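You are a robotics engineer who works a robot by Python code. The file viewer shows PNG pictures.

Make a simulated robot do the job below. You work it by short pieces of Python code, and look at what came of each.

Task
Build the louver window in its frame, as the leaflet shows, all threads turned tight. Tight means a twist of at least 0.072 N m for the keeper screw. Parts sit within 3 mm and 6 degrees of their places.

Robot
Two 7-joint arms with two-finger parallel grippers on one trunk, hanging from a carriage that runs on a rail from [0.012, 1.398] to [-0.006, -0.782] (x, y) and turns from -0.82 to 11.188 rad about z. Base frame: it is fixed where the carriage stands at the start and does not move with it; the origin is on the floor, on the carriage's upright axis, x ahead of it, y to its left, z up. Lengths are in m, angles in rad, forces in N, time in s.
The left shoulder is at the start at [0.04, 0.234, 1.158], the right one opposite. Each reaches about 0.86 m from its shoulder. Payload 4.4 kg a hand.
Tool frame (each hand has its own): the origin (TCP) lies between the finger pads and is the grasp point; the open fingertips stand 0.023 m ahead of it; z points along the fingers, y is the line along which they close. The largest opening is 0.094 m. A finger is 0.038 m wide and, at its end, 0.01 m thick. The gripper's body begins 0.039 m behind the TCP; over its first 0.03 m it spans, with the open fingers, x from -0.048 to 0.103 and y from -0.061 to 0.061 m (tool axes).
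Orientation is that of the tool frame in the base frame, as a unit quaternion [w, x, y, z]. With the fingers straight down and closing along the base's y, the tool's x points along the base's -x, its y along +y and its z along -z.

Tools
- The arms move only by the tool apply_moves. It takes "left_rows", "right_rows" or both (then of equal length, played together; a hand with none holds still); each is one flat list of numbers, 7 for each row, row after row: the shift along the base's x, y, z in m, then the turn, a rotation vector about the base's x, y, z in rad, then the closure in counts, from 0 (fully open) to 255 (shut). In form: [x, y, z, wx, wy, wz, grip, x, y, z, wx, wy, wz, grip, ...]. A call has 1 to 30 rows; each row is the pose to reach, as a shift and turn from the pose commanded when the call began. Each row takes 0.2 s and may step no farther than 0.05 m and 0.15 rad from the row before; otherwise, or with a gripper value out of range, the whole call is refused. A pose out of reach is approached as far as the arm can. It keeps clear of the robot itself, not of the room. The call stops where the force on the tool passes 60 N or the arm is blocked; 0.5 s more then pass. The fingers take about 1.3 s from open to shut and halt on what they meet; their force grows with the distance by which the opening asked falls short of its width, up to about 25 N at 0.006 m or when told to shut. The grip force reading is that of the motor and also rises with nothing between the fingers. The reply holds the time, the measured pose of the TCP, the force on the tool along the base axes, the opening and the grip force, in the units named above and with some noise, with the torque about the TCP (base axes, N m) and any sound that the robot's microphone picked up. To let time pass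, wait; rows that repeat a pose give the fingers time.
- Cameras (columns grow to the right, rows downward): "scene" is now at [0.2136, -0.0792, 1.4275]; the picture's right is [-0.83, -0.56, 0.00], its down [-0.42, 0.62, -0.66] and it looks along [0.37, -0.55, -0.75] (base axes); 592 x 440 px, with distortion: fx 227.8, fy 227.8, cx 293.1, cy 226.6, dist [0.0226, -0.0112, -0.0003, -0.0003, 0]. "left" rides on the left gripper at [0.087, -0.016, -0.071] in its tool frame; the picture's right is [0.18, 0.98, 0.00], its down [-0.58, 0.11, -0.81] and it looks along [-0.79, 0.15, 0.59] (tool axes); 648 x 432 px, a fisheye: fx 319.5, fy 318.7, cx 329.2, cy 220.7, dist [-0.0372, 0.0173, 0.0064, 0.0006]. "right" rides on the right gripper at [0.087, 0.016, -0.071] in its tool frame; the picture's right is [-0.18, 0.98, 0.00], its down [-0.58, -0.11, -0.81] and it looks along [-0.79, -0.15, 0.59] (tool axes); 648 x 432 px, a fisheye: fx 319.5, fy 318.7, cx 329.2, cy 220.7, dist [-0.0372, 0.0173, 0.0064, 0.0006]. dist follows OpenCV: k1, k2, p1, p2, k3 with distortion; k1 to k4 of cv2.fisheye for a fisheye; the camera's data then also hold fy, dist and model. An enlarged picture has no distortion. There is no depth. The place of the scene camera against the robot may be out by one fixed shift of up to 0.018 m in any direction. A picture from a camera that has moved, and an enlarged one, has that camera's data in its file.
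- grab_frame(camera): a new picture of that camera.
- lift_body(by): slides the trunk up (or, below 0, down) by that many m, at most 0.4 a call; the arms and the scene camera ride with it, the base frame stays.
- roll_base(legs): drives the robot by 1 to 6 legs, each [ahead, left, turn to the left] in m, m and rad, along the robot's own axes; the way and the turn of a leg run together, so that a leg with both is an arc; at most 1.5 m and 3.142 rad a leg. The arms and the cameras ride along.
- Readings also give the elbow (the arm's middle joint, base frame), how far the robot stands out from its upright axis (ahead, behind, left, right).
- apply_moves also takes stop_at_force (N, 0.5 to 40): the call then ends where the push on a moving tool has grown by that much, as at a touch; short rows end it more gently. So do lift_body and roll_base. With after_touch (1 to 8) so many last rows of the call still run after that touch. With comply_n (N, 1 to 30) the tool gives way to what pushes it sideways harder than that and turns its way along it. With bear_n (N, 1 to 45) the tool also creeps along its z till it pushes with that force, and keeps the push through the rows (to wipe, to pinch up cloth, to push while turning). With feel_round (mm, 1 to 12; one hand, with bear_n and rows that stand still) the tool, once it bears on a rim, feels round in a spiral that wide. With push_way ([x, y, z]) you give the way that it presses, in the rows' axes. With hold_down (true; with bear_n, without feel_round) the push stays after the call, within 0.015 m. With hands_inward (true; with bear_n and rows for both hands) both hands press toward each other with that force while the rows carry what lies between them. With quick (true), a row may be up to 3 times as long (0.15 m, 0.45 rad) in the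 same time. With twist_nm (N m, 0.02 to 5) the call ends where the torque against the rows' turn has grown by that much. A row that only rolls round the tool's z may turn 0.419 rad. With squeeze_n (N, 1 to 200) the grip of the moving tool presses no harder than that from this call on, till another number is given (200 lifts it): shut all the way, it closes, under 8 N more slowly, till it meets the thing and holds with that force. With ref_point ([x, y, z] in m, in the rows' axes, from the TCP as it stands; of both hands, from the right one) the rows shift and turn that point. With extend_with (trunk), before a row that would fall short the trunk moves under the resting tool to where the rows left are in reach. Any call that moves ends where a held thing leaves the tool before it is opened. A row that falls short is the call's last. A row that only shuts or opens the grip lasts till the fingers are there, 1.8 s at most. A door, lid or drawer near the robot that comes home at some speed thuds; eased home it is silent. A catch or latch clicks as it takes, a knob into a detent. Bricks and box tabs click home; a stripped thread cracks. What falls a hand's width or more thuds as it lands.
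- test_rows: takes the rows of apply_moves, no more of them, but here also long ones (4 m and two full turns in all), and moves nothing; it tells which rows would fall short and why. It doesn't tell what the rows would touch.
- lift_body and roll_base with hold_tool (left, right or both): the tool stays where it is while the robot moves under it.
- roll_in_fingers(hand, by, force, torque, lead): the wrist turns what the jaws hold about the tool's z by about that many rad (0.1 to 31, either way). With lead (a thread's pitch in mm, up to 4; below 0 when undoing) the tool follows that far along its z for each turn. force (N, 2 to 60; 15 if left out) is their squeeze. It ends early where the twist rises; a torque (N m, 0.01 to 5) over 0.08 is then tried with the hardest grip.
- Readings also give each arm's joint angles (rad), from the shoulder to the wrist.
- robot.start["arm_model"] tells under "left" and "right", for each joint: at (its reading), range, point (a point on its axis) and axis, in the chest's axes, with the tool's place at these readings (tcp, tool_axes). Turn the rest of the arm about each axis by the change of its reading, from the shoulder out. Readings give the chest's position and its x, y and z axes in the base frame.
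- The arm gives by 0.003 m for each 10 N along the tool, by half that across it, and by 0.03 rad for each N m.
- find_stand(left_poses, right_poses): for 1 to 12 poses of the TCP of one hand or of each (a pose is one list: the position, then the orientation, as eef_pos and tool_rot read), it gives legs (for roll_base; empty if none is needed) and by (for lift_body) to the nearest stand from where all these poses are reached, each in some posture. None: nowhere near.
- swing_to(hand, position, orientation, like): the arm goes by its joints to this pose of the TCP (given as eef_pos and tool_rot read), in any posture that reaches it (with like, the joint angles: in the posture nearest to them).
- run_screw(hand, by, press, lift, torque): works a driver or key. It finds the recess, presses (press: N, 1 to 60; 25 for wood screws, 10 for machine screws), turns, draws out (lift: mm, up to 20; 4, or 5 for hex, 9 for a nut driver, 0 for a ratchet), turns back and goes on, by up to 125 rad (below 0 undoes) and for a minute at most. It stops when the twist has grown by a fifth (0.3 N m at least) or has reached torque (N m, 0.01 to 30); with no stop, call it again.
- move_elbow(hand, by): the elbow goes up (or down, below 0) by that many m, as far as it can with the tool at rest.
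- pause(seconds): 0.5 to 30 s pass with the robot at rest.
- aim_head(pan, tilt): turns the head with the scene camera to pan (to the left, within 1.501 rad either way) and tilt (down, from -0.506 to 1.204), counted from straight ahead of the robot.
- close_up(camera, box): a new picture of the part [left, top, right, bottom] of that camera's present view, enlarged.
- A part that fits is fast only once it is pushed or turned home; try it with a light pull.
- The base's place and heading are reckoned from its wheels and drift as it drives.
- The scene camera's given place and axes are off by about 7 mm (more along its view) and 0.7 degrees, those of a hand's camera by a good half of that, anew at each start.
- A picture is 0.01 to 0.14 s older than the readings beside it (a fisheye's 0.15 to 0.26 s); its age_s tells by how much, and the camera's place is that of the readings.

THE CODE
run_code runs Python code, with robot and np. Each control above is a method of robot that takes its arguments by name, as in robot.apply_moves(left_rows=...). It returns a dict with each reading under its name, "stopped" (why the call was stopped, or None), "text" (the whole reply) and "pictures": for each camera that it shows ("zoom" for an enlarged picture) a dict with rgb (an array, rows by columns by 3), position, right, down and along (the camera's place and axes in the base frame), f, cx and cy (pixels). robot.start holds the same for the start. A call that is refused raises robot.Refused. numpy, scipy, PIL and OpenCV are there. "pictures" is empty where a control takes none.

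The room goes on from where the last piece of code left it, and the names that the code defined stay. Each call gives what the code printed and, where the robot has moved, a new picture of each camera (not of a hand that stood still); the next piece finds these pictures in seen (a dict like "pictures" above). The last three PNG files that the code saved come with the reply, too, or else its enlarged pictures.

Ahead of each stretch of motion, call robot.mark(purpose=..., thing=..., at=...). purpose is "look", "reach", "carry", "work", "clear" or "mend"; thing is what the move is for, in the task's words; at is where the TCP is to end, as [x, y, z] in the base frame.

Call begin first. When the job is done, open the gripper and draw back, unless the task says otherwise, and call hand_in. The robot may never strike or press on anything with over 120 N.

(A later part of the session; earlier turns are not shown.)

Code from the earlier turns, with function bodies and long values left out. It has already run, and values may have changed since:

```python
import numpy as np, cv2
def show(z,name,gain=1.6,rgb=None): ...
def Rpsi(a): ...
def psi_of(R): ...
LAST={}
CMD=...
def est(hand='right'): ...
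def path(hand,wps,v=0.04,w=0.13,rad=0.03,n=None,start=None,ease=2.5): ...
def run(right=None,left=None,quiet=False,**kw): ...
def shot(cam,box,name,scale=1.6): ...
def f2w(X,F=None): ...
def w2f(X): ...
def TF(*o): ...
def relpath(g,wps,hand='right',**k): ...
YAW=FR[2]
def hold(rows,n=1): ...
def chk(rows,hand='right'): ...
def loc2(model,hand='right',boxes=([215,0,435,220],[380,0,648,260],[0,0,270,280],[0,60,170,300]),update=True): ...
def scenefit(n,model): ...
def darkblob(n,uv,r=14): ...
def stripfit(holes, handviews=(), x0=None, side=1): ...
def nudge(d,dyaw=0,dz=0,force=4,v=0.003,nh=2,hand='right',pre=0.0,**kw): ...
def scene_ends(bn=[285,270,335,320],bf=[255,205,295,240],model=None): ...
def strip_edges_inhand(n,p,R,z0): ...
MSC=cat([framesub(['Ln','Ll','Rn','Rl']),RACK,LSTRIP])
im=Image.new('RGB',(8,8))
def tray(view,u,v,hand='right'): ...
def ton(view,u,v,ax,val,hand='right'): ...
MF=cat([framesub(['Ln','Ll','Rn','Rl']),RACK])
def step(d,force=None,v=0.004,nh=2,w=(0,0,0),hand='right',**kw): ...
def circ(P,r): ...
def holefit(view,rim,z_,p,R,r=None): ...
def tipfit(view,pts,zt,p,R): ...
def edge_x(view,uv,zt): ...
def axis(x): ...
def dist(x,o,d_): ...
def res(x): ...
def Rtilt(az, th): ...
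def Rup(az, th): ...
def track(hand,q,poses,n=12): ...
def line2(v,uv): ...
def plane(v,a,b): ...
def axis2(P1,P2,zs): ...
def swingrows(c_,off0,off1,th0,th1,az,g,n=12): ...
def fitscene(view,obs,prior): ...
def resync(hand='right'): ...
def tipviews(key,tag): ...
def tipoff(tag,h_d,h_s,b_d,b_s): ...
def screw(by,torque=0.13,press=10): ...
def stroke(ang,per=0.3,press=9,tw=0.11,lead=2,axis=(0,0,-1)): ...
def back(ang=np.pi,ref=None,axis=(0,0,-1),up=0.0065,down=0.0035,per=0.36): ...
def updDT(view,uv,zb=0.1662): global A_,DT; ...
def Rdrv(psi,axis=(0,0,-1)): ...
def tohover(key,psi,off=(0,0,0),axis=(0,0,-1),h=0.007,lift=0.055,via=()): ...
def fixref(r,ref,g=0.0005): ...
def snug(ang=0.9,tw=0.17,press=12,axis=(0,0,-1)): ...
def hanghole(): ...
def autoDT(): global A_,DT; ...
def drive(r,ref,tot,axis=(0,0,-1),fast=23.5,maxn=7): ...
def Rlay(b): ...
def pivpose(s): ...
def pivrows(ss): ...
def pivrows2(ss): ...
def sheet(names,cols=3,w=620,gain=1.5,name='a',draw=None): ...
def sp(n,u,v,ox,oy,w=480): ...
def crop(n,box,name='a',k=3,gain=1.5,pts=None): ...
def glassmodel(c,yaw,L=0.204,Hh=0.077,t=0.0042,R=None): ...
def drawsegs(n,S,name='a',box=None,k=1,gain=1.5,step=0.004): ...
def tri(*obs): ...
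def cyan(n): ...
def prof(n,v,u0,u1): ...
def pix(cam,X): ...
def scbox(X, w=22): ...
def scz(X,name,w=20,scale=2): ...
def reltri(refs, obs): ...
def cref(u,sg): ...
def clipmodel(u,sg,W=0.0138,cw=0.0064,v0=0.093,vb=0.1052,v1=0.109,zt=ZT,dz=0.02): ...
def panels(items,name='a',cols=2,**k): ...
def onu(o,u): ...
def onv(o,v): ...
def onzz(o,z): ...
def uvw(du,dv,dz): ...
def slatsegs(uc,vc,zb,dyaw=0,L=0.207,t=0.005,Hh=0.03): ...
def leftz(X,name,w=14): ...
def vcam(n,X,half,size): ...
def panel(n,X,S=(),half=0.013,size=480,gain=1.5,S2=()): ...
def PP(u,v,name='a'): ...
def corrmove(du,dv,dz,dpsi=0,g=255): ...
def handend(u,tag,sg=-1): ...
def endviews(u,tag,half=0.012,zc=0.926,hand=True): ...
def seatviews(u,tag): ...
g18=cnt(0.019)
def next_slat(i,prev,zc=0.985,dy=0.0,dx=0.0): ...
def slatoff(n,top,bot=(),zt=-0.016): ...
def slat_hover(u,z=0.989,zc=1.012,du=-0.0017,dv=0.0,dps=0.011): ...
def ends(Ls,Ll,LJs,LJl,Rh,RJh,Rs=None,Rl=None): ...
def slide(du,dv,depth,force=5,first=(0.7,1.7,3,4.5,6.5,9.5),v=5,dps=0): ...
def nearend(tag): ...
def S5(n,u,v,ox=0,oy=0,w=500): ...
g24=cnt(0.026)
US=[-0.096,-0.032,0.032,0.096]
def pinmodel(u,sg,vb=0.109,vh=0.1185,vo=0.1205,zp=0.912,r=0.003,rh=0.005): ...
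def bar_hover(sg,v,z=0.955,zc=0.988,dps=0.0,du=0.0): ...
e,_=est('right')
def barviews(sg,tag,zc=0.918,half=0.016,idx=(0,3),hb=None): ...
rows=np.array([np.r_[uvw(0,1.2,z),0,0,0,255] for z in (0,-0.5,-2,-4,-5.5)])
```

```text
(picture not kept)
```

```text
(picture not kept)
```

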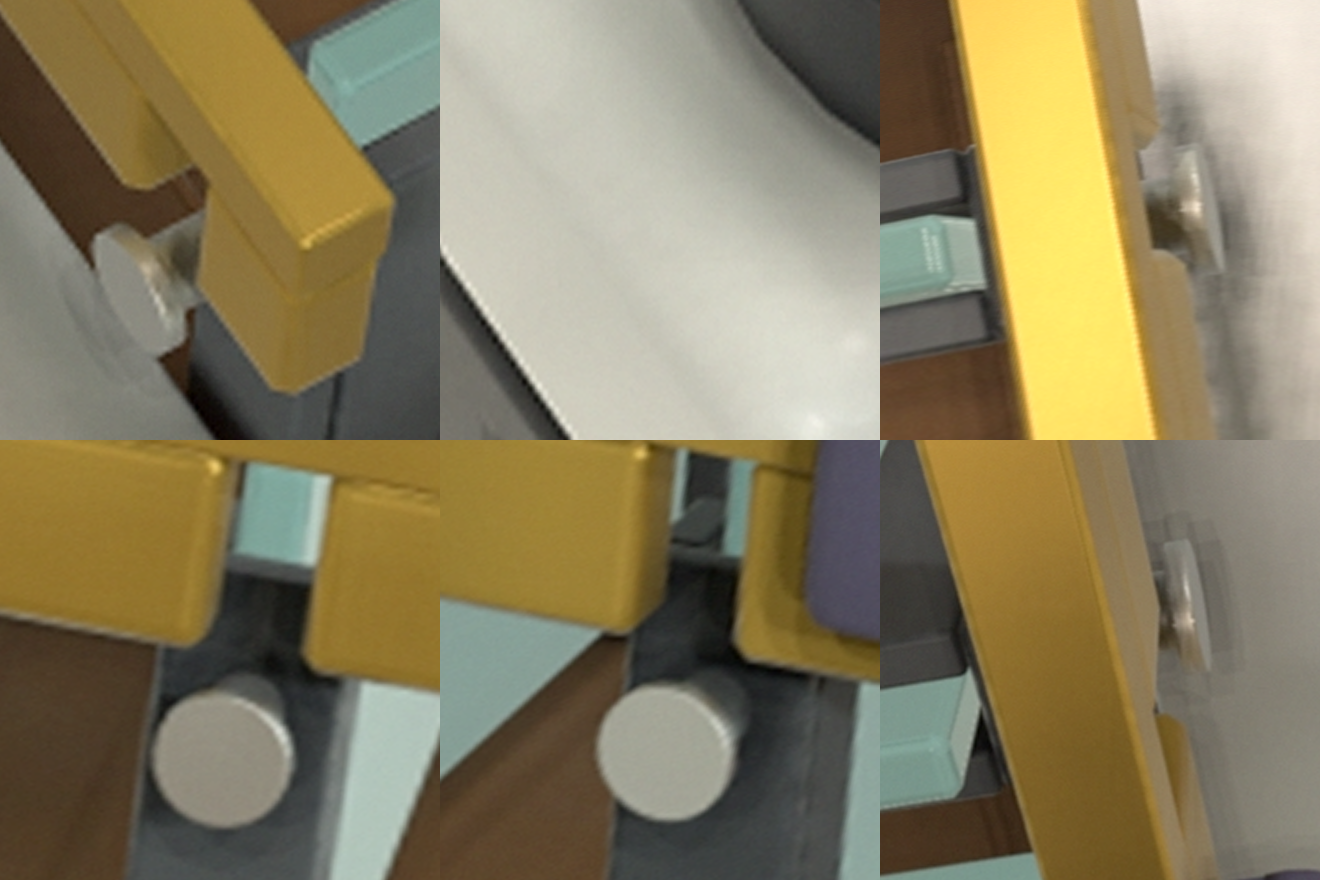

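```python
e0=est()[0].copy()
rows=np.array([np.r_[uvw(0.4,-1.2,-z),0,0,0,255] for z in (0,0.4,1.2,2.4,3.8,5.5,7.5,10,13,15.5,17.5,19.5)])
r=run(right=hold(rows,1),stop_at_force=5)
print('sank',(e0-est()[0])*1000)
barviews(1,'b3',zc=0.914,half=0.016)
```

```text
right est [ 0.5592 -0.8735  0.93  ] psi -0.0163 | rep-est [1.1835 0.3078 2.4971] [0.3818 2.2649 1.5122] 
   F [0.6, 0.5, -0.3] T [-0.02, -0.01, 0.03] gap 0.0076 25.3 q [0.599, 1.178, -0.632, 1.979, 1.278, -1.702, 1.066]
sank [-0.384   1.2052 19.5   ]
scene n 534 med px 0.1639135480640604 [-0.7858 -1.5555  0.2999 -2.8692  1.5531 -0.679 ]
L97 n [35, 176, 94, 101] med 0.2802476047967723 true [ 0.5581 -0.8741  0.931 ] psi -0.0161 [0.0049 0.0052] -est [-1.0635 -0.6147  0.9747] -rep [-2.2 -0.9 -1.5]
tool [ -0.6553 112.8712 930.9747] -0.002797679097218092 [0.0049 0.0052]
at 708 s; pictures: scene, right, s.png, s2.png, a.png
```

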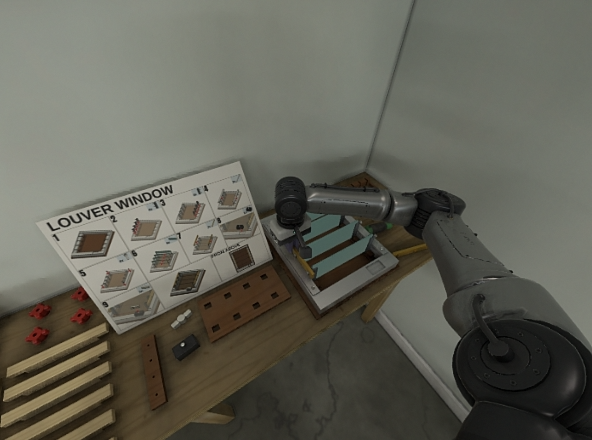

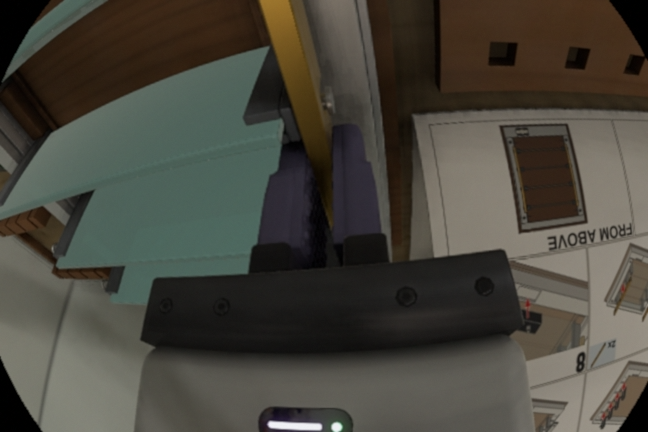

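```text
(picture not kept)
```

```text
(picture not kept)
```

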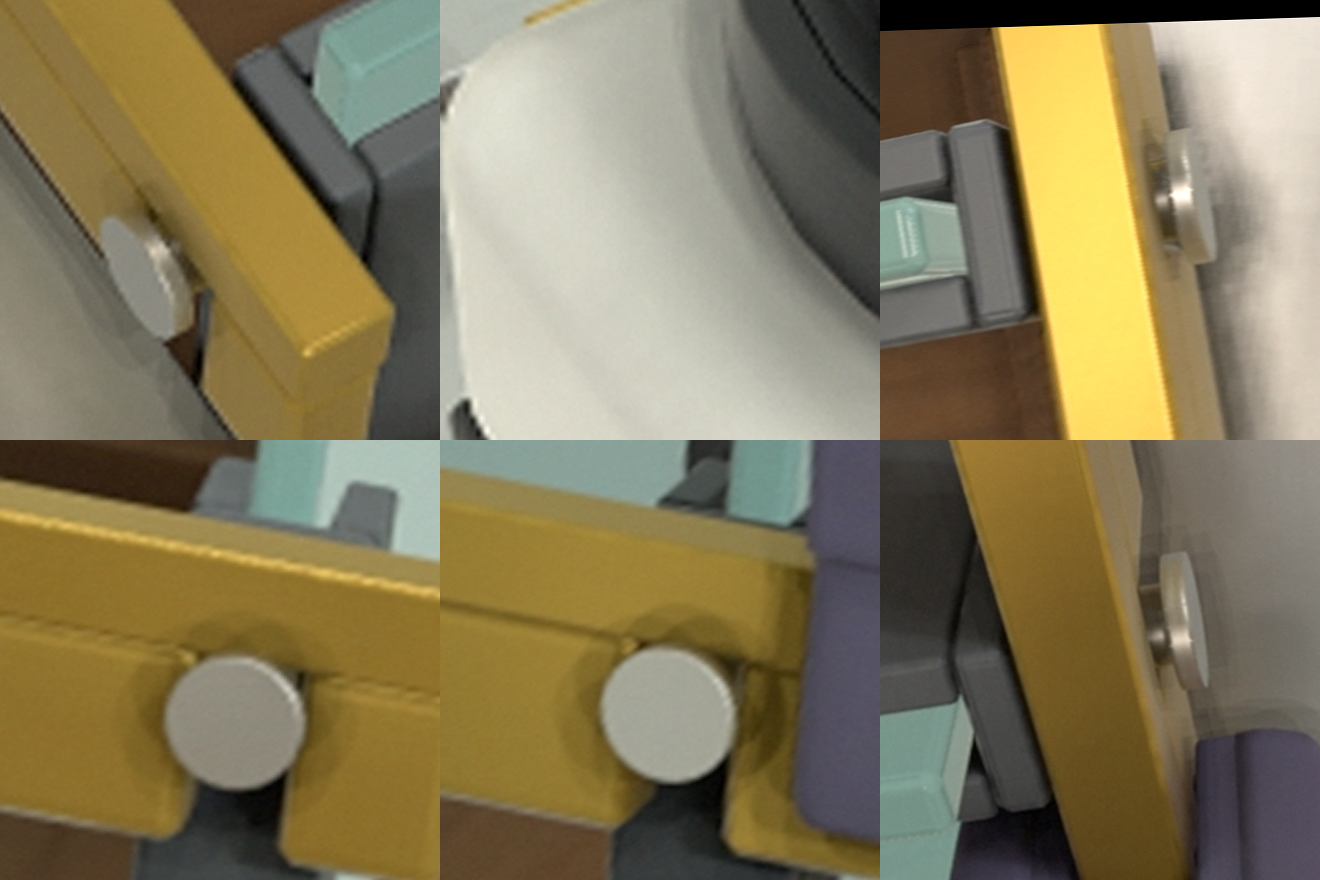

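```python
e0=est()[0].copy()
rows=np.array([np.r_[uvw(0,0,-z),0,0,0,255] for z in (0.7,1.4,2.2)])
r=run(right=hold(rows,2),stop_at_force=5)
print('sank',(e0-est()[0])*1000)
barviews(1,'b4',zc=0.914,half=0.016)
```

```text
aim was [ 0.5592 -0.8735  0.9278]
right est [ 0.5607 -0.8731  0.9324] psi -0.0163 | rep-est [0. 0. 0.] [0.3134 2.0178 1.5375] 
   F [0.3, -0.5, -0.3] T [0.02, 0.03, 0.03] gap 0.0076 25.0 q [0.599, 1.176, -0.632, 1.977, 1.276, -1.702, 1.066]
>> stopped in row 4 (right hand): the force on the tool changed by as much as was asked; the commanded pose now lies on the row's line, as far along as the tool got ["stopped in row 4 (right hand): the force on the tool changed by as much as was asked; the commanded pose now lies on the row's line, as far along as the tool got"]
sank [-1.5015 -0.4051 -2.4197]
scene n 534 med px 0.15502037918718625 [-0.7381 -1.4004  0.3577 -2.5715  1.5386 -0.6648]
L98 n [34, 171, 96, 96] med 0.2997283421852864 true [ 0.5587 -0.874   0.9309] psi -0.0160 [0.0036 0.0053] -est [-1.9795 -0.9005 -1.5244] -rep [-2.  -0.9 -1.5]
tool [ -0.0713 112.9983 930.8953] -0.002683443646049017 [0.0036 0.0053]
at 709 s; pictures: scene, s.png, s2.png, a.png
```

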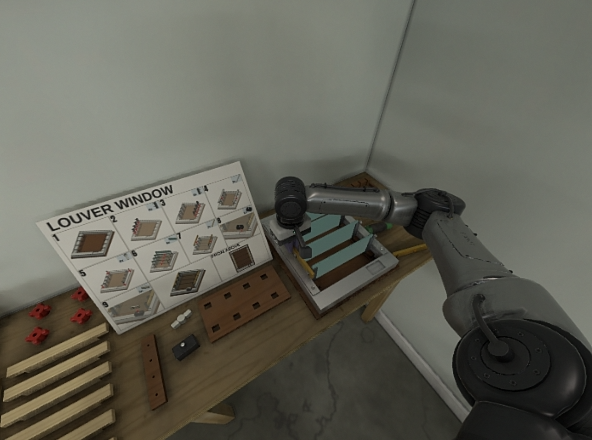

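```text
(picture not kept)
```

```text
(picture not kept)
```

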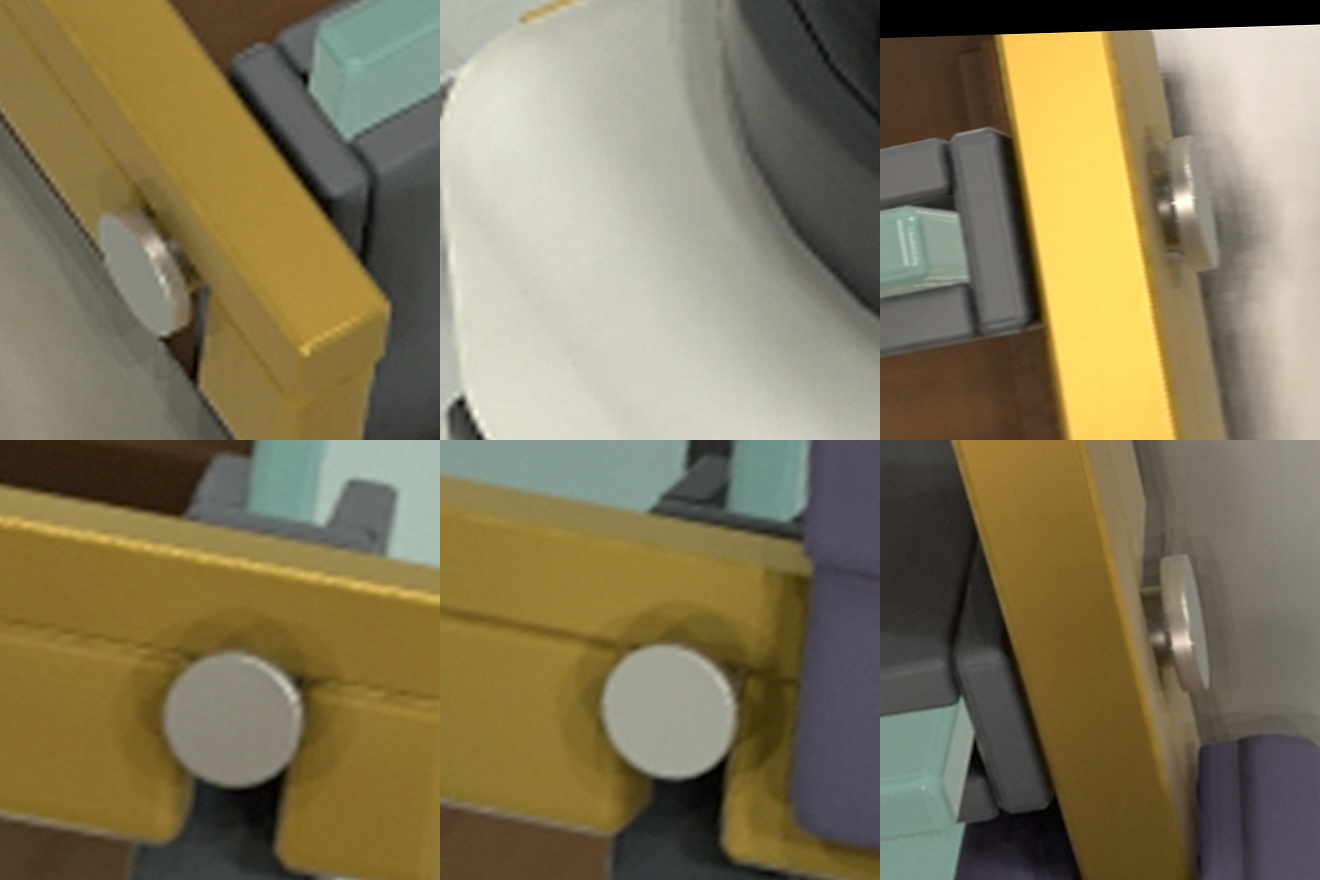

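```python
CMD['right'][0]=np.array([0.559,-0.8737,0.931])
e,Re=est('right')
robot.mark(purpose='clear',thing='link bar',at=[float(e[0]),float(e[1]),0.968])
r=run(right=relpath(g18,[(np.r_[e[:2],0.968],None,g18)],v=0.03,ease=1.5))
e,Re=est('right'); BB_=np.array([0.3754,-1.2538,0.86]); PB=-1.824
robot.mark(purpose='reach',thing='second link bar',at=[0.376,-1.253,0.868])
wps=[(np.array([0.545,-0.90,0.988]),Rpsi(-0.12),g24),(np.array([0.415,-1.17,0.985]),Rpsi(-1.35),g24),(np.array([0.378,-1.247,0.945]),Rpsi(PB+0.08),g24),(np.r_[BB_[:2],0.905],Rpsi(PB),g24),(np.r_[BB_[:2],0.8725],Rpsi(PB),g24)]
rows=hold(path('right',wps,v=0.03,w=0.14,rad=0.018,ease=3),2); print(np.round(np.c_[rows[:,:3]+e,rows[:,5]],3)); chk(rows)
r=run(right=rows)
z=shot('right',[110,0,550,300],'bb1',1.5); z2=shot('right',[0,60,170,300],'bb1b',1.5); z2['shot']=z['shot']; im.save('s.png'); show(z,'a',1.5); show(z2,'b',1.5)
```

```text
right est [ 0.559  -0.8737  0.968 ] psi -0.0163 | rep-est [ 0.2691 -0.5048  0.5555] [0.4587 2.7303 2.0592] 
   F [-1.0, 0.1, -0.8] T [-0.02, 0.02, -0.03] gap 0.0184 0.0 q [0.66, 1.19, -0.6, 2.0, 1.337, -1.777, 1.08]
[[ 0.557 -0.877  0.971 -0.014]
 [ 0.551 -0.888  0.979 -0.057]
 [ 0.541 -0.909  0.987 -0.143]
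 [ 0.528 -0.935  0.988 -0.263]
 [ 0.515 -0.961  0.987 -0.383]
 [ 0.503 -0.988  0.987 -0.504]
 [ 0.49  -1.014  0.987 -0.624]
 [ 0.477 -1.041  0.986 -0.744]
 [ 0.465 -1.067  0.986 -0.865]
 [ 0.452 -1.094  0.986 -0.985]
 [ 0.439 -1.12   0.986 -1.106]
 [ 0.426 -1.146  0.985 -1.226]
 [ 0.414 -1.173  0.982 -1.348]
 [ 0.402 -1.197  0.971 -1.472]
 [ 0.391 -1.221  0.959 -1.594]
 [ 0.38  -1.243  0.943 -1.713]
 [ 0.376 -1.252  0.916 -1.784]
 [ 0.375 -1.254  0.892 -1.808]
 [ 0.375 -1.254  0.877 -1.808]
 [ 0.375 -1.254  0.872 -1.808]
 [ 0.375 -1.254  0.872 -1.808]
 [ 0.375 -1.254  0.872 -1.808]]
22 every row is in reach
right est [ 0.3754 -1.2538  0.8725] psi -1.8240 | rep-est [-0.2566 -1.3715  0.5523] [6.4397 1.8333 5.7174] 
   F [-0.5, -0.6, 0.1] T [0.02, 0.01, 0.02] gap 0.0257 0.1 q [0.562, 2.079, -1.628, 1.855, 1.932, -0.55, 1.808]
at 716 s; pictures: scene, right, s.png, a.png, b.png
```

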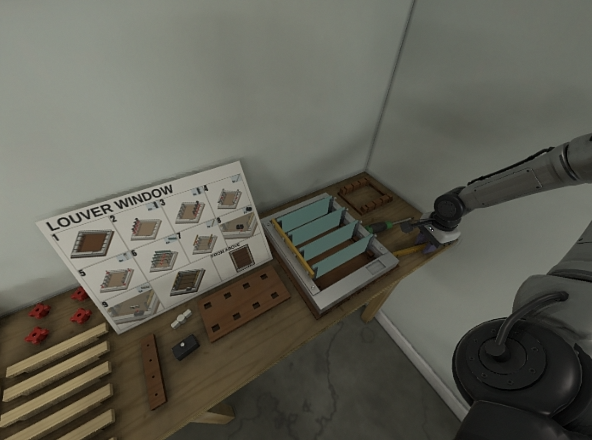

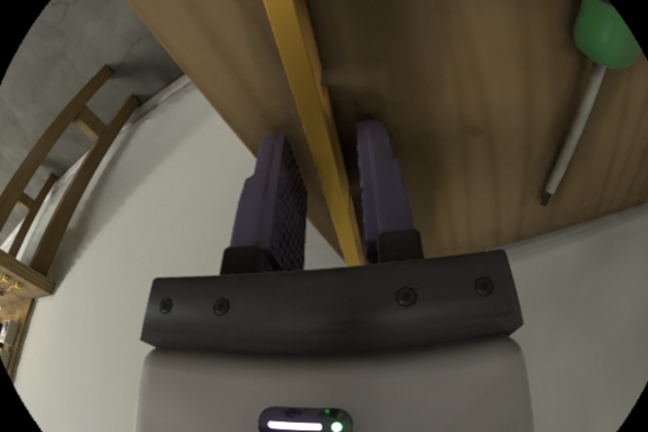

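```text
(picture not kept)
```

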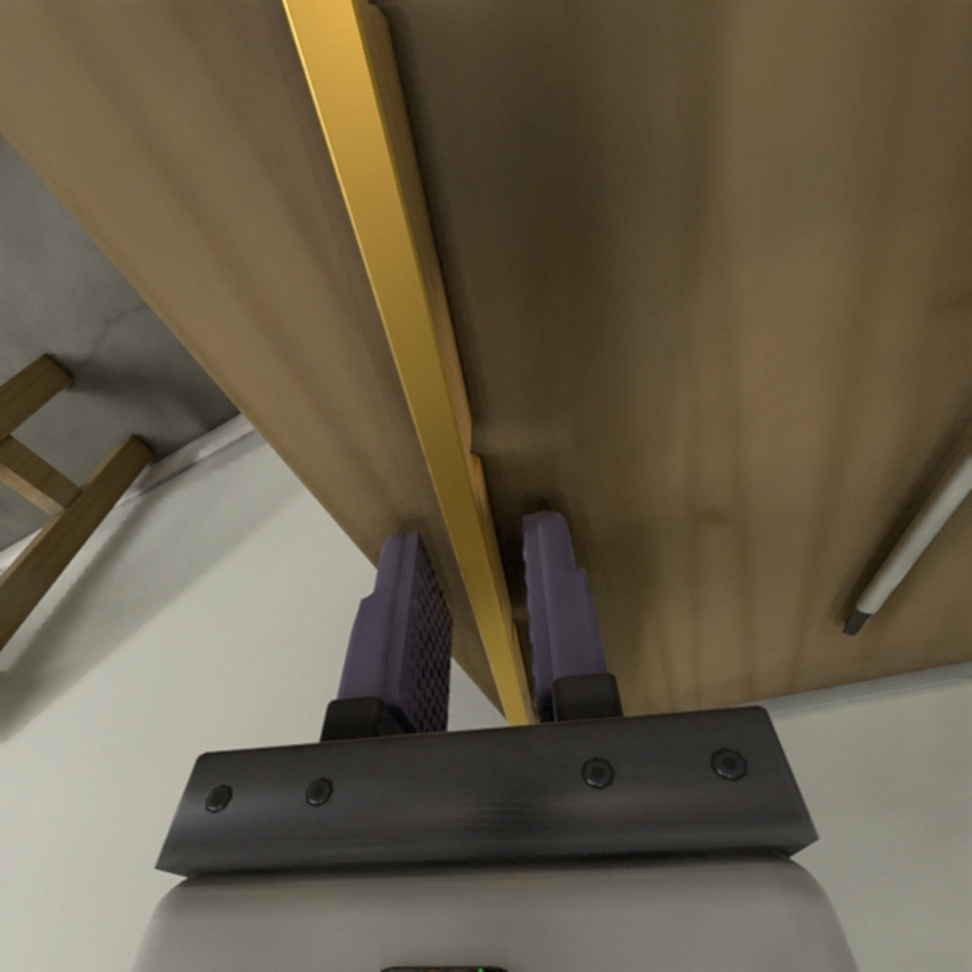

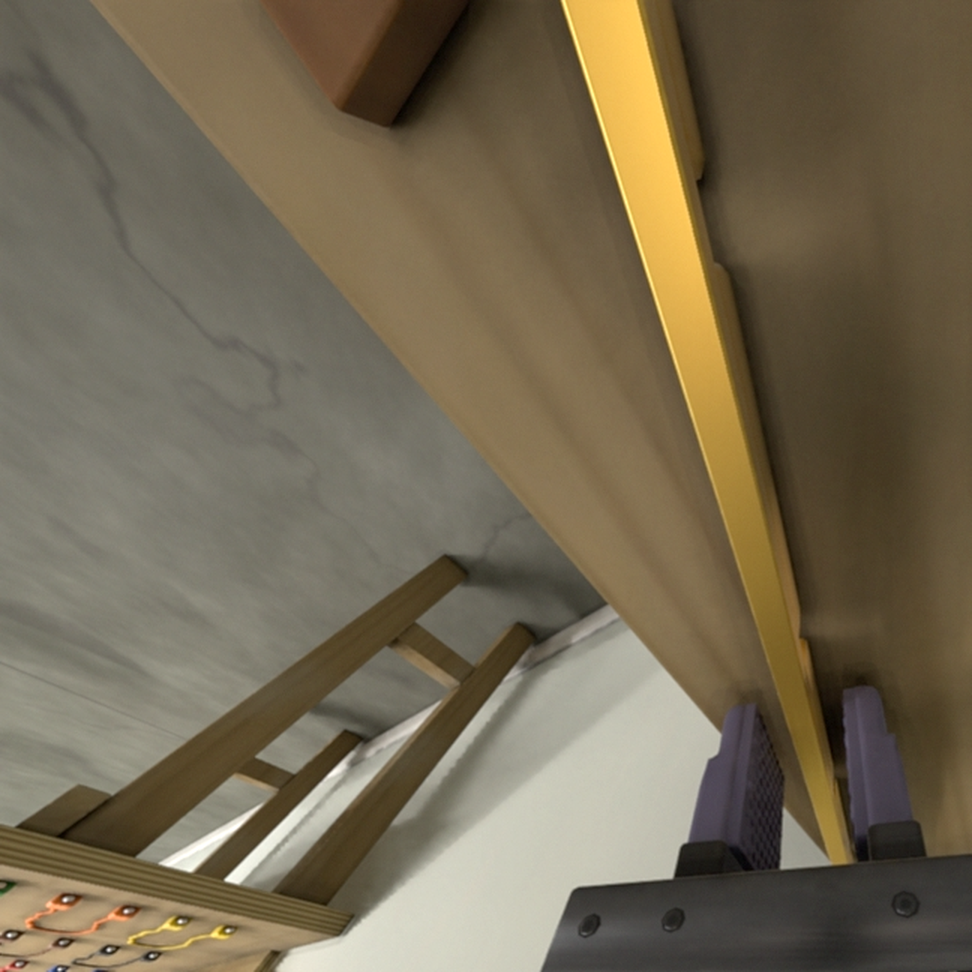

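```python
Re=est()[1]; d=np.r_[Re@np.array([0.0008,0.0003,0.0042]),0,0,0]
rows=np.array([np.r_[np.array(d)*0.6,g24+5],np.r_[d,g24+20],np.r_[d,255]])
r=run(right=hold(rows,1))
z=shot('right',[110,0,550,300],'bb2',1.5); z2=shot('right',[0,0,270,280],'bb2b',1.5); z2['shot']=z['shot']
shot('scene',[230,170,410,330],'sc_b',1.0); scenefit('sc_b',MSC); it=[]
for i,u in enumerate(US):
    X=f2w([u,-0.113,0.914]); scz(X,'pR%d'%i,14,1.0); it.append(('pR%d'%i,X,pinmodel(u,-1)+clipmodel(u,-1,dz=0.001)[:3]))
for i,u in enumerate(US):
    X=f2w([u,0.113,0.914]); scz(X,'pL%d'%i,14,1.0); it.append(('pL%d'%i,X,()))
im.save('s.png'); panels(it,'a',half=0.015,cols=4,size=380,gain=1.5); show(z2,'b',1.5)
```

```text
right est [ 0.3759 -1.2531  0.8683] psi -1.8240 | rep-est [-0.4281 -0.9442 -0.539 ] [ 6.6705 -0.13    5.4613] 
   F [0.4, -0.6, 0.4] T [-0.03, 0.01, 0.0] gap 0.0076 24.5 q [0.559, 2.068, -1.634, 1.852, 1.925, -0.538, 1.815]
scene n 680 med px 0.10174710613076107 [-1.3324 -2.135   0.4999 -3.7698  2.4182 -0.7564]
at 717 s; pictures: scene, right, s.png, a.png, b.png
```

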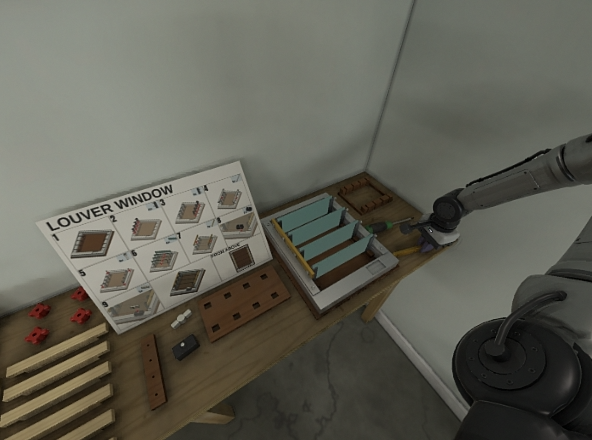

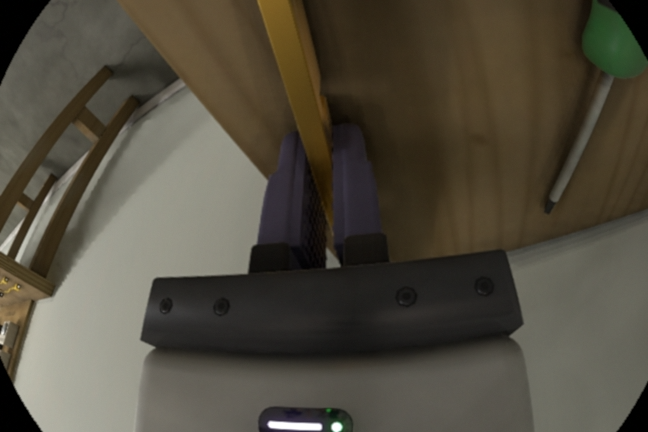

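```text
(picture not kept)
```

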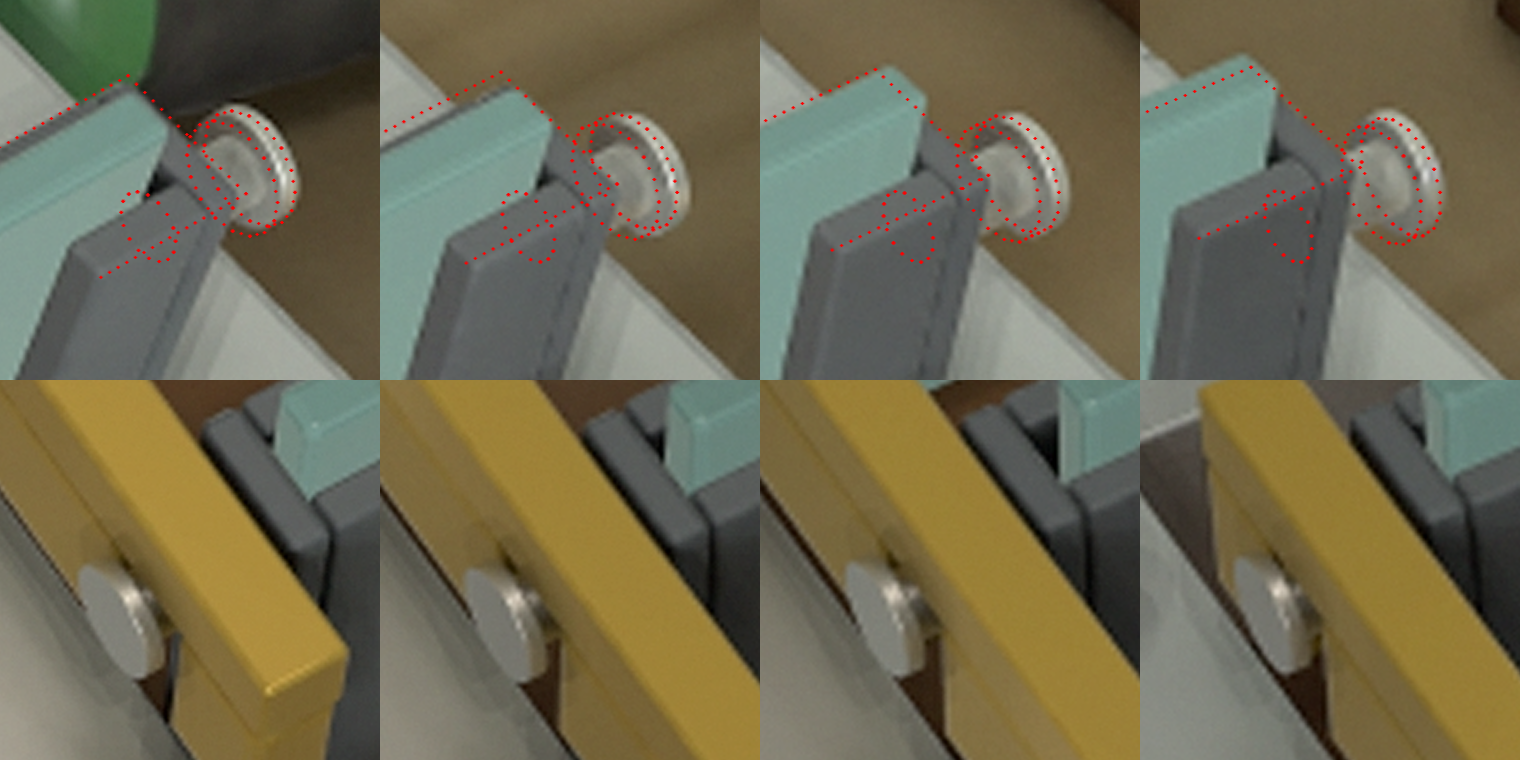

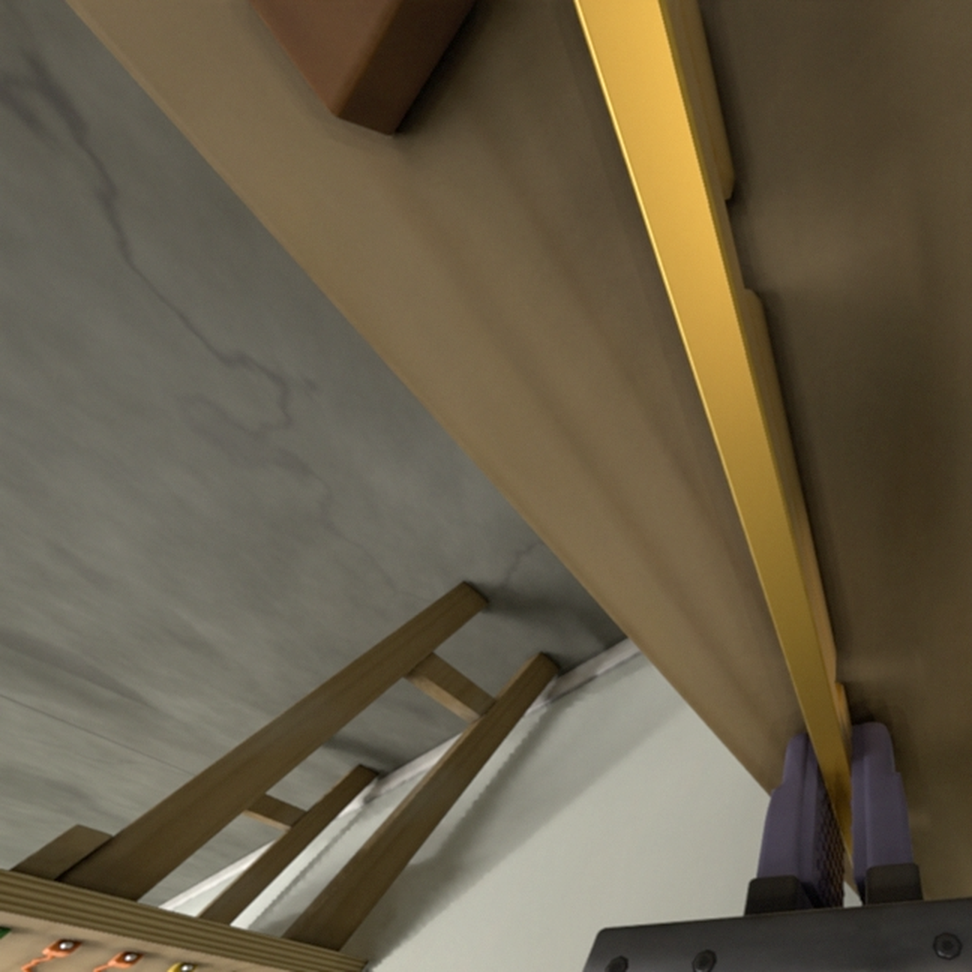

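```python
rows,t=bar_hover(-1,-0.1137,z=0.9565,dps=-0.002,du=-0.0003); e,_=est('right')
print(np.round(np.c_[rows[:,:3]+e,rows[:,5]],4)); chk(rows)
robot.mark(purpose='carry',thing='second link bar',at=list(map(float,f2w([0,-0.114,0.931]))))
r=run(right=rows)
barviews(-1,'b5',zc=0.92,half=0.02)
```

```text
[[ 0.3759 -1.2529  0.8738  0.    ]
 [ 0.3759 -1.2522  0.8901  0.    ]
 [ 0.3759 -1.2507  0.9172  0.    ]
 [ 0.3759 -1.2487  0.9495  0.    ]
 [ 0.3815 -1.2426  0.9748  0.0624]
 [ 0.3931 -1.2331  0.9767  0.1901]
 [ 0.4046 -1.2237  0.9772  0.3177]
 [ 0.4161 -1.2143  0.9777  0.4454]
 [ 0.4277 -1.2049  0.9782  0.5731]
 [ 0.4392 -1.1955  0.9787  0.7008]
 [ 0.4508 -1.186   0.9792  0.8285]
 [ 0.4623 -1.1766  0.9797  0.9562]
 [ 0.4738 -1.1672  0.9802  1.0838]
 [ 0.4854 -1.1578  0.9807  1.2115]
 [ 0.4969 -1.1484  0.9812  1.3392]
 [ 0.5084 -1.139   0.9817  1.4669]
 [ 0.52   -1.1296  0.9822  1.5946]
 [ 0.5321 -1.1197  0.9822  1.7223]
 [ 0.5485 -1.1064  0.9741  1.8009]
 [ 0.5555 -1.1006  0.9618  1.8087]
 [ 0.5555 -1.1006  0.9565  1.8087]
 [ 0.5555 -1.1006  0.9565  1.8087]
 [ 0.5555 -1.1006  0.9565  1.8087]]
23 every row is in reach
right est [ 0.5555 -1.1006  0.9565] psi -0.0153 | rep-est [-1.2204 -0.2077 -0.5639] [ 1.7746  1.5343 -3.932 ] 
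   F [-0.9, -0.4, -2.2] T [0.01, 0.01, 0.02] gap 0.0076 25.2 q [0.552, 1.784, -0.908, 1.806, 1.677, -1.196, 0.524]
scene n 654 med px 0.09356126424835949 [-1.4436 -2.1749  0.5472 -3.7778  2.5605 -0.7463]
L99 n [23, 30, 37, 38] med 0.34018341493975657 true [ 0.5559 -1.1017  0.9544] psi -0.0186 [ 0.0015 -0.0001] -est [ 0.3704 -1.0369 -2.1271] -rep [ 1.6 -0.8 -1.6]
tool [   0.0841 -114.7319  954.3729] -0.0052629410903840095 [ 0.0015 -0.0001]
at 722 s; pictures: scene, right, s.png, s2.png, a.png
```

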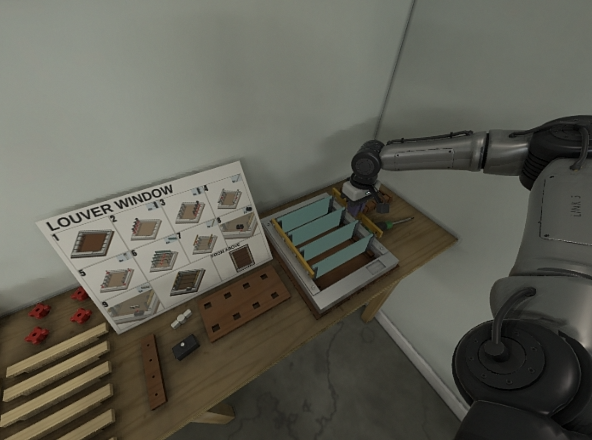

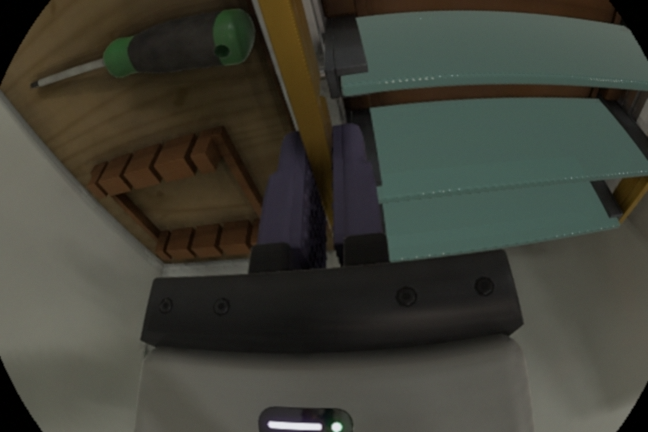

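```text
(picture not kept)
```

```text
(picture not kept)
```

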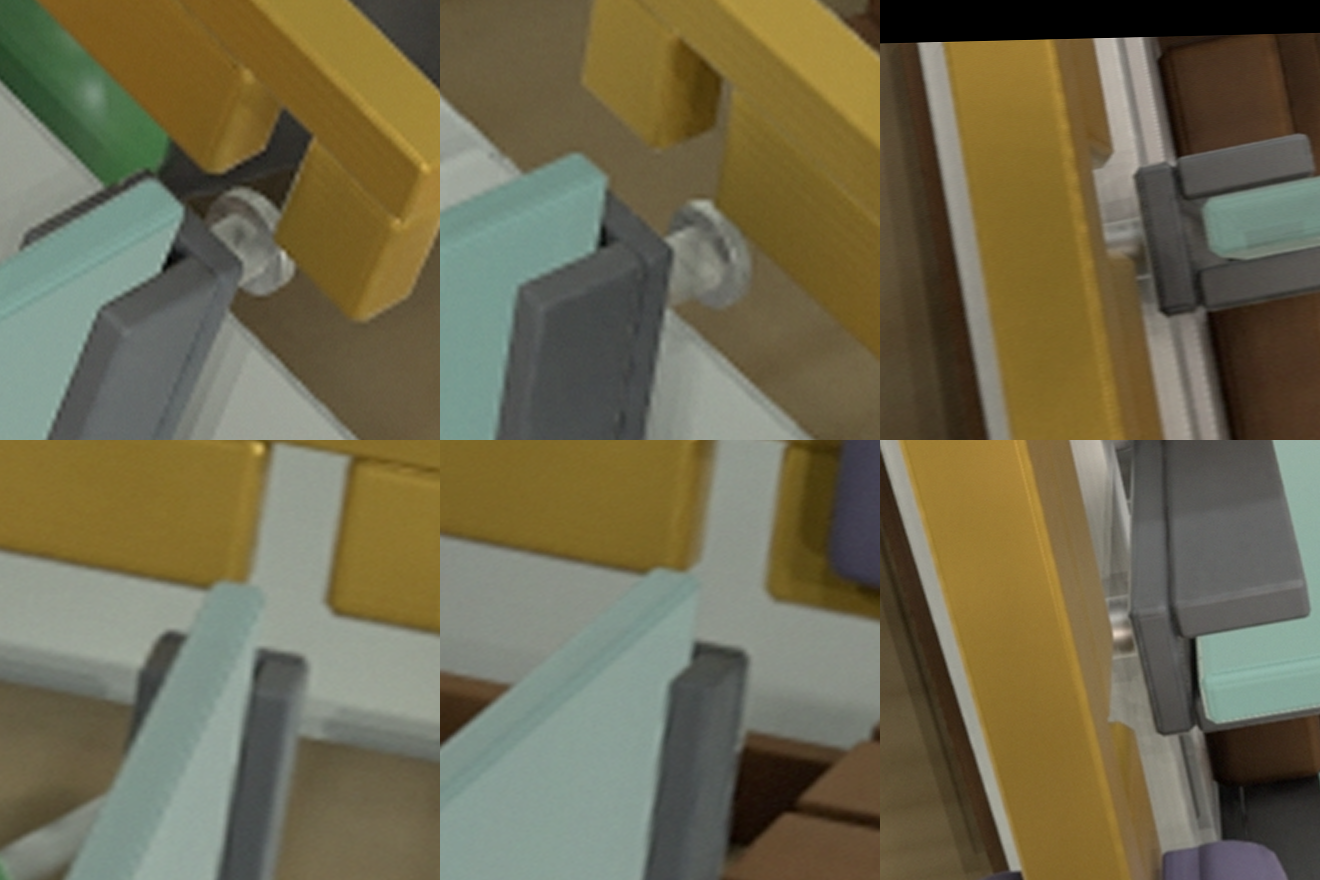

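```python
a=TF(PP(214,172),PP(243,588)); b=TF(PP(241,267),PP(306,658)); print('notch1 far leg corner',a,'clip1 back near corner',b, a[0]-b[0])
h=(a[0]-b[0])[2]; zb=(923.2+h)/1000
print('hand: notch1',onzz(PP(1110,160),zb),onzz(PP(1139,266),zb),'clip1 back outer',onzz(PP(1137,172),0.923),onzz(PP(1165,313),0.923))
print('hand: notch2',onzz(PP(1112,680),zb),onzz(PP(1134,735),zb),'clip2 back outer',onzz(PP(1132,615),0.923),onzz(PP(1157,732),0.923))
print('scene notch1 far leg',onzz(PP(214,172),zb),'near leg',onzz(PP(279,240),zb),'clip1',onzz(PP(241,267),0.923))
print('scene notch4 far leg',onzz(PP(658,149),zb),'bar end',onzz(PP(582,80),zb),'edge',onzz(PP(880,358),zb),'clip4',onzz(PP(672,254),0.923))
```

```text
notch1 far leg corner (array([ -96.4713, -109.1721,  928.4018]), array([0.93, 0.93])) clip1 back near corner (array([-103.3868, -107.853 ,  923.2752]), array([0.74, 0.74])) [ 6.9156 -1.3191  5.1266]
hand: notch1 [-100.3023 -109.9859  928.3266] [ -91.1298 -109.2551  928.3266] clip1 back outer [ -99.3473 -108.5259  923.    ] [ -86.7381 -108.4363  923.    ]
hand: notch2 [ -34.4442 -111.1723  928.3266] [ -28.6951 -110.4326  928.3266] clip2 back outer [ -37.4776 -108.8954  923.    ] [ -25.2887 -109.035   923.    ]
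scene notch1 far leg [ -95.4075 -109.6281  928.3266] near leg [-104.4176 -109.3457  928.3266] clip1 [-102.451  -108.3863  923.    ]
scene notch4 far leg [  96.8077 -112.1247  928.3266] bar end [ 107.9503 -112.1204  928.3266] edge [ -87.5361 -132.7897  928.3266] clip4 [  89.293  -108.5612  923.    ]
at 722 s; pictures: none, as the robot has not moved
```

```python
r=corrmove(3.0,0.5,-3.6,0.009)
def barviews(sg,tag,zc=0.918,half=0.016,idx=(0,3)):
    shot('scene',[230,170,410,330],'sc_b',1.0); scenefit('sc_b',MSC); it=[]
    p,R=loc2(MF,update=False); print('tool',w2f(p)*1000,psi_of(R)-YAW,R[:2,2]); nm=LAST['names']
    for i in idx:
        X=f2w([US[i],sg*0.113,zc]); scz(X,tag+'s%d'%i,14,1.0); it.append((tag+'s%d'%i,X,()))
    it.append((nm[3],f2w([US[0],sg*0.113,zc]),()))
    for i in (0,3):
        X=f2w([US[i],sg*0.113,zc]); leftz(X,tag+'l%d'%i); it.append((tag+'l%d'%i,X,()))
    it.append((nm[0],f2w([US[1],sg*0.113,zc]),()))
    im.save('s.png'); im.save('s2.png'); panels(it,'a',half=half,cols=3,size=440,gain=1.7)
barviews(-1,'b6',zc=0.922,half=0.016)
```

```text
right est [ 0.5585 -1.1002  0.9529] psi -0.0063 | rep-est [-1.4812  0.0103 -0.621 ] [ 1.8766  2.1884 -1.7446] 
   F [-0.1, -0.1, -0.3] T [-0.01, 0.03, 0.04] gap 0.0076 25.2 q [0.55, 1.768, -0.902, 1.794, 1.669, -1.201, 0.515]
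scene n 670 med px 0.09456085511388028 [-1.3308 -2.0784  0.557  -3.7375  2.3452 -0.729 ]
L100 n [21, 31, 42, 39] med 0.22730225362607762 true [ 0.557  -1.1008  0.9499] psi -0.0082 [-0.0001  0.0007] -est [-1.5239 -0.6073 -2.9609] -rep [-0.  -0.6 -2.3]
tool [   1.1844 -113.8276  949.9391] 0.005103561626982505 [-0.0001  0.0007]
at 723 s; pictures: scene, right, s.png, s2.png, a.png
```

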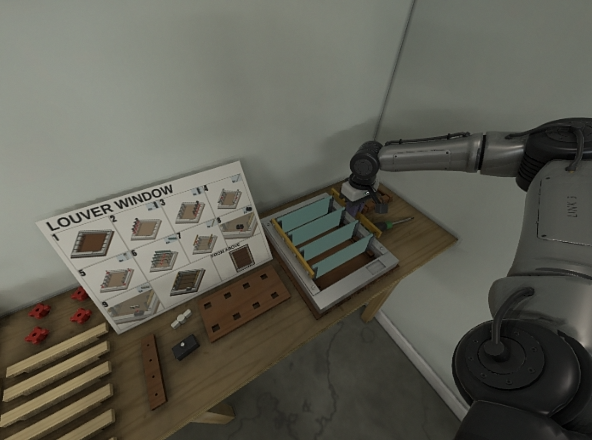

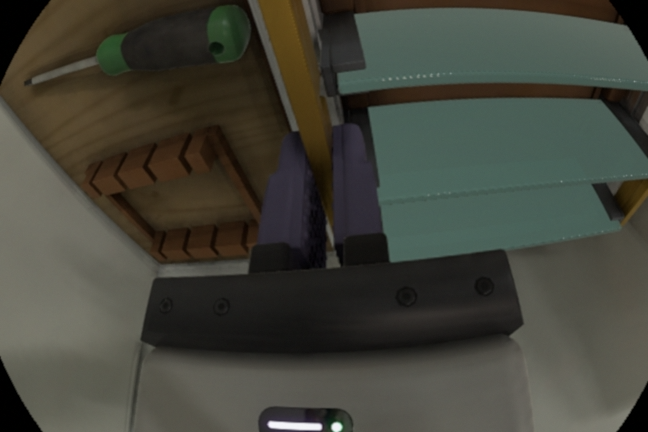

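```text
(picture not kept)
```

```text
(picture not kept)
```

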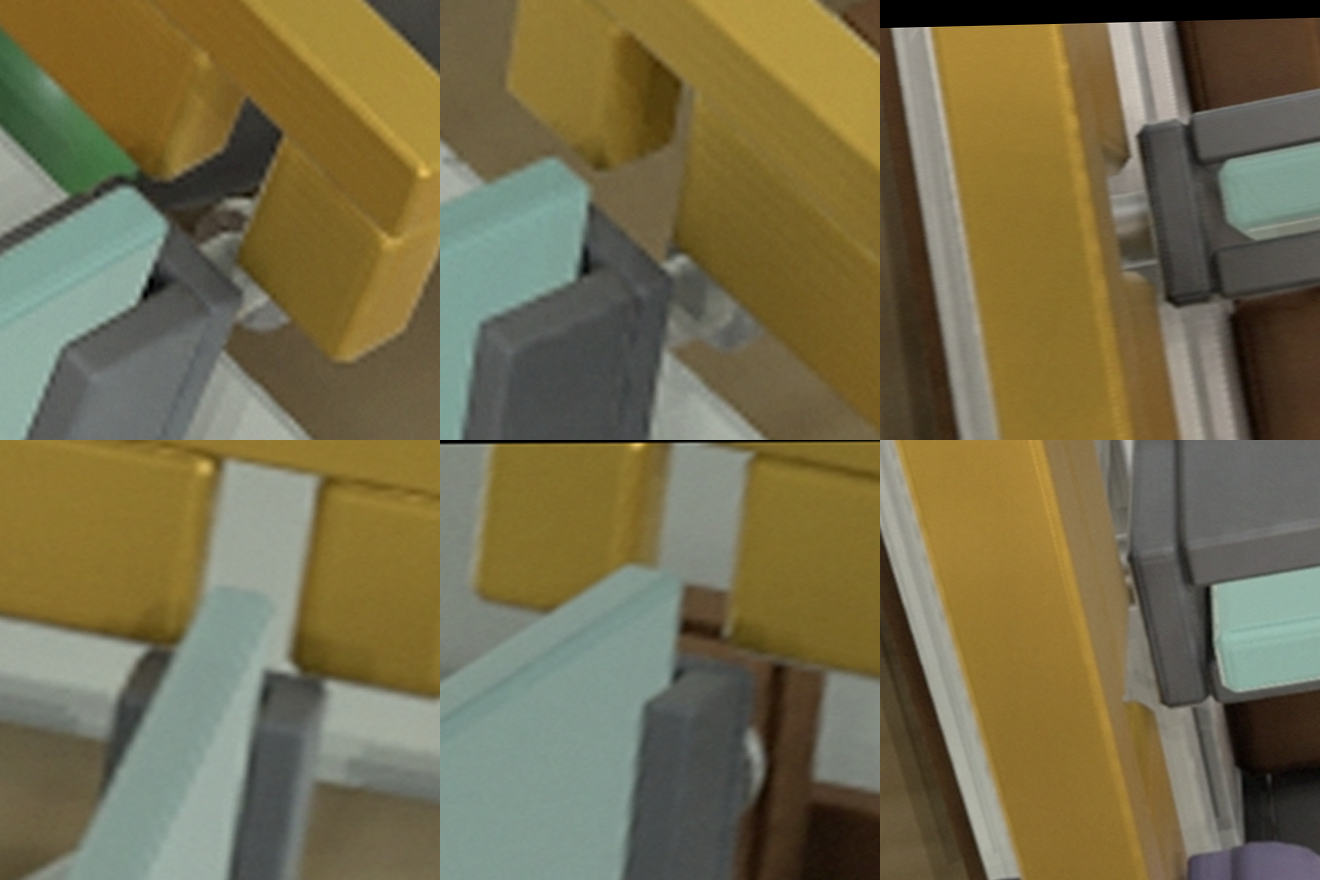

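```python
a=TF(PP(238,263),PP(294,668)); b=TF(PP(243,299),PP(326,686)); print('near leg corner',a,'clip1 back near corner',b, a[0]-b[0])
a4=TF(PP(676,238),PP(730,640)); b4=TF(PP(672,282),PP(752,672)); print('notch4 near leg',a4,'clip4',b4,a4[0]-b4[0])
zb=(923.2+(a[0]-b[0])[2])/1000
print('hand: notch1',onzz(PP(1129,158),zb),onzz(PP(1153,283),zb),'clip1 back outer',onzz(PP(1141,128),0.923),onzz(PP(1170,304),0.923))
print('hand: leg2',onzz(PP(1126,610),zb),onzz(PP(1154,718),zb),'clip2 back outer',onzz(PP(1130,560),0.923),onzz(PP(1162,706),0.923))
```

```text
near leg corner (array([-101.0729, -109.8308,  923.4992]), array([0.64, 0.64])) clip1 back near corner (array([-103.6287, -108.0955,  923.0776]), array([0.71, 0.71])) [ 2.5558 -1.7353  0.4216]
notch4 near leg (array([  90.3377, -109.6745,  925.5347]), array([0.43, 0.43])) clip4 (array([  87.8663, -107.5861,  924.0586]), array([0.49, 0.49])) [ 2.4714 -2.0884  1.4761]
hand: notch1 [ -99.8675 -109.9045  923.6216] [ -90.7861 -109.7778  923.6216] clip1 back outer [-101.9    -108.7489  923.    ] [ -89.1147 -108.9193  923.    ]
hand: leg2 [ -36.5761 -110.1186  923.6216] [ -27.3955 -109.8662  923.6216] clip2 back outer [ -40.07   -109.1534  923.    ] [ -27.9234 -109.1762  923.    ]
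at 723 s; pictures: none, as the robot has not moved
```

```python
e0=est()[0].copy()
rows=np.array([np.r_[uvw(0,0,-z),0,0,0,255] for z in (0.7,1.7,3,4.6,6.2,7.8,9.4,11.2,13.5,16.5,19.5,22,24,25.5,27)])
r=run(right=hold(rows,2),stop_at_force=5)
print('sank',(e0-est()[0])*1000)
barviews(-1,'b7',zc=0.916,half=0.018)
```

```text
aim was [ 0.5585 -1.1002  0.9259]
right est [ 0.558  -1.0993  0.9298] psi -0.0063 | rep-est [0. 0. 0.] [ 2.5068  5.5955 -3.5257] 
   F [0.3, 0.6, 1.0] T [0.02, 0.12, 0.0] gap 0.0076 25.4 q [0.529, 1.744, -0.93, 1.782, 1.648, -1.159, 0.52]
>> stopped in row 15 (right hand): the force on the tool changed by as much as was asked; the commanded pose now lies on the row's line, as far along as the tool got ["stopped in row 15 (right hand): the force on the tool changed by as much as was asked; the commanded pose now lies on the row's line, as far along as the tool got"]
sank [ 0.454  -0.9013 23.1266]
scene n 647 med px 0.1031379344324757 [-1.2504 -2.0833  0.6446 -3.6856  2.2914 -0.7942]
L101 n [18, 21, 43, 41] med 0.28334015498416937 true [ 0.5581 -1.1001  0.9305] psi -0.0087 [-0.004  0.001] -est [ 0.0727 -0.8437  0.6966] -rep [ 0.1 -0.8  0.7]
tool [   2.318  -113.1474  930.47  ] 0.004629093926844888 [-0.004  0.001]
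at 726 s; pictures: scene, right, s.png, s2.png, a.png
```

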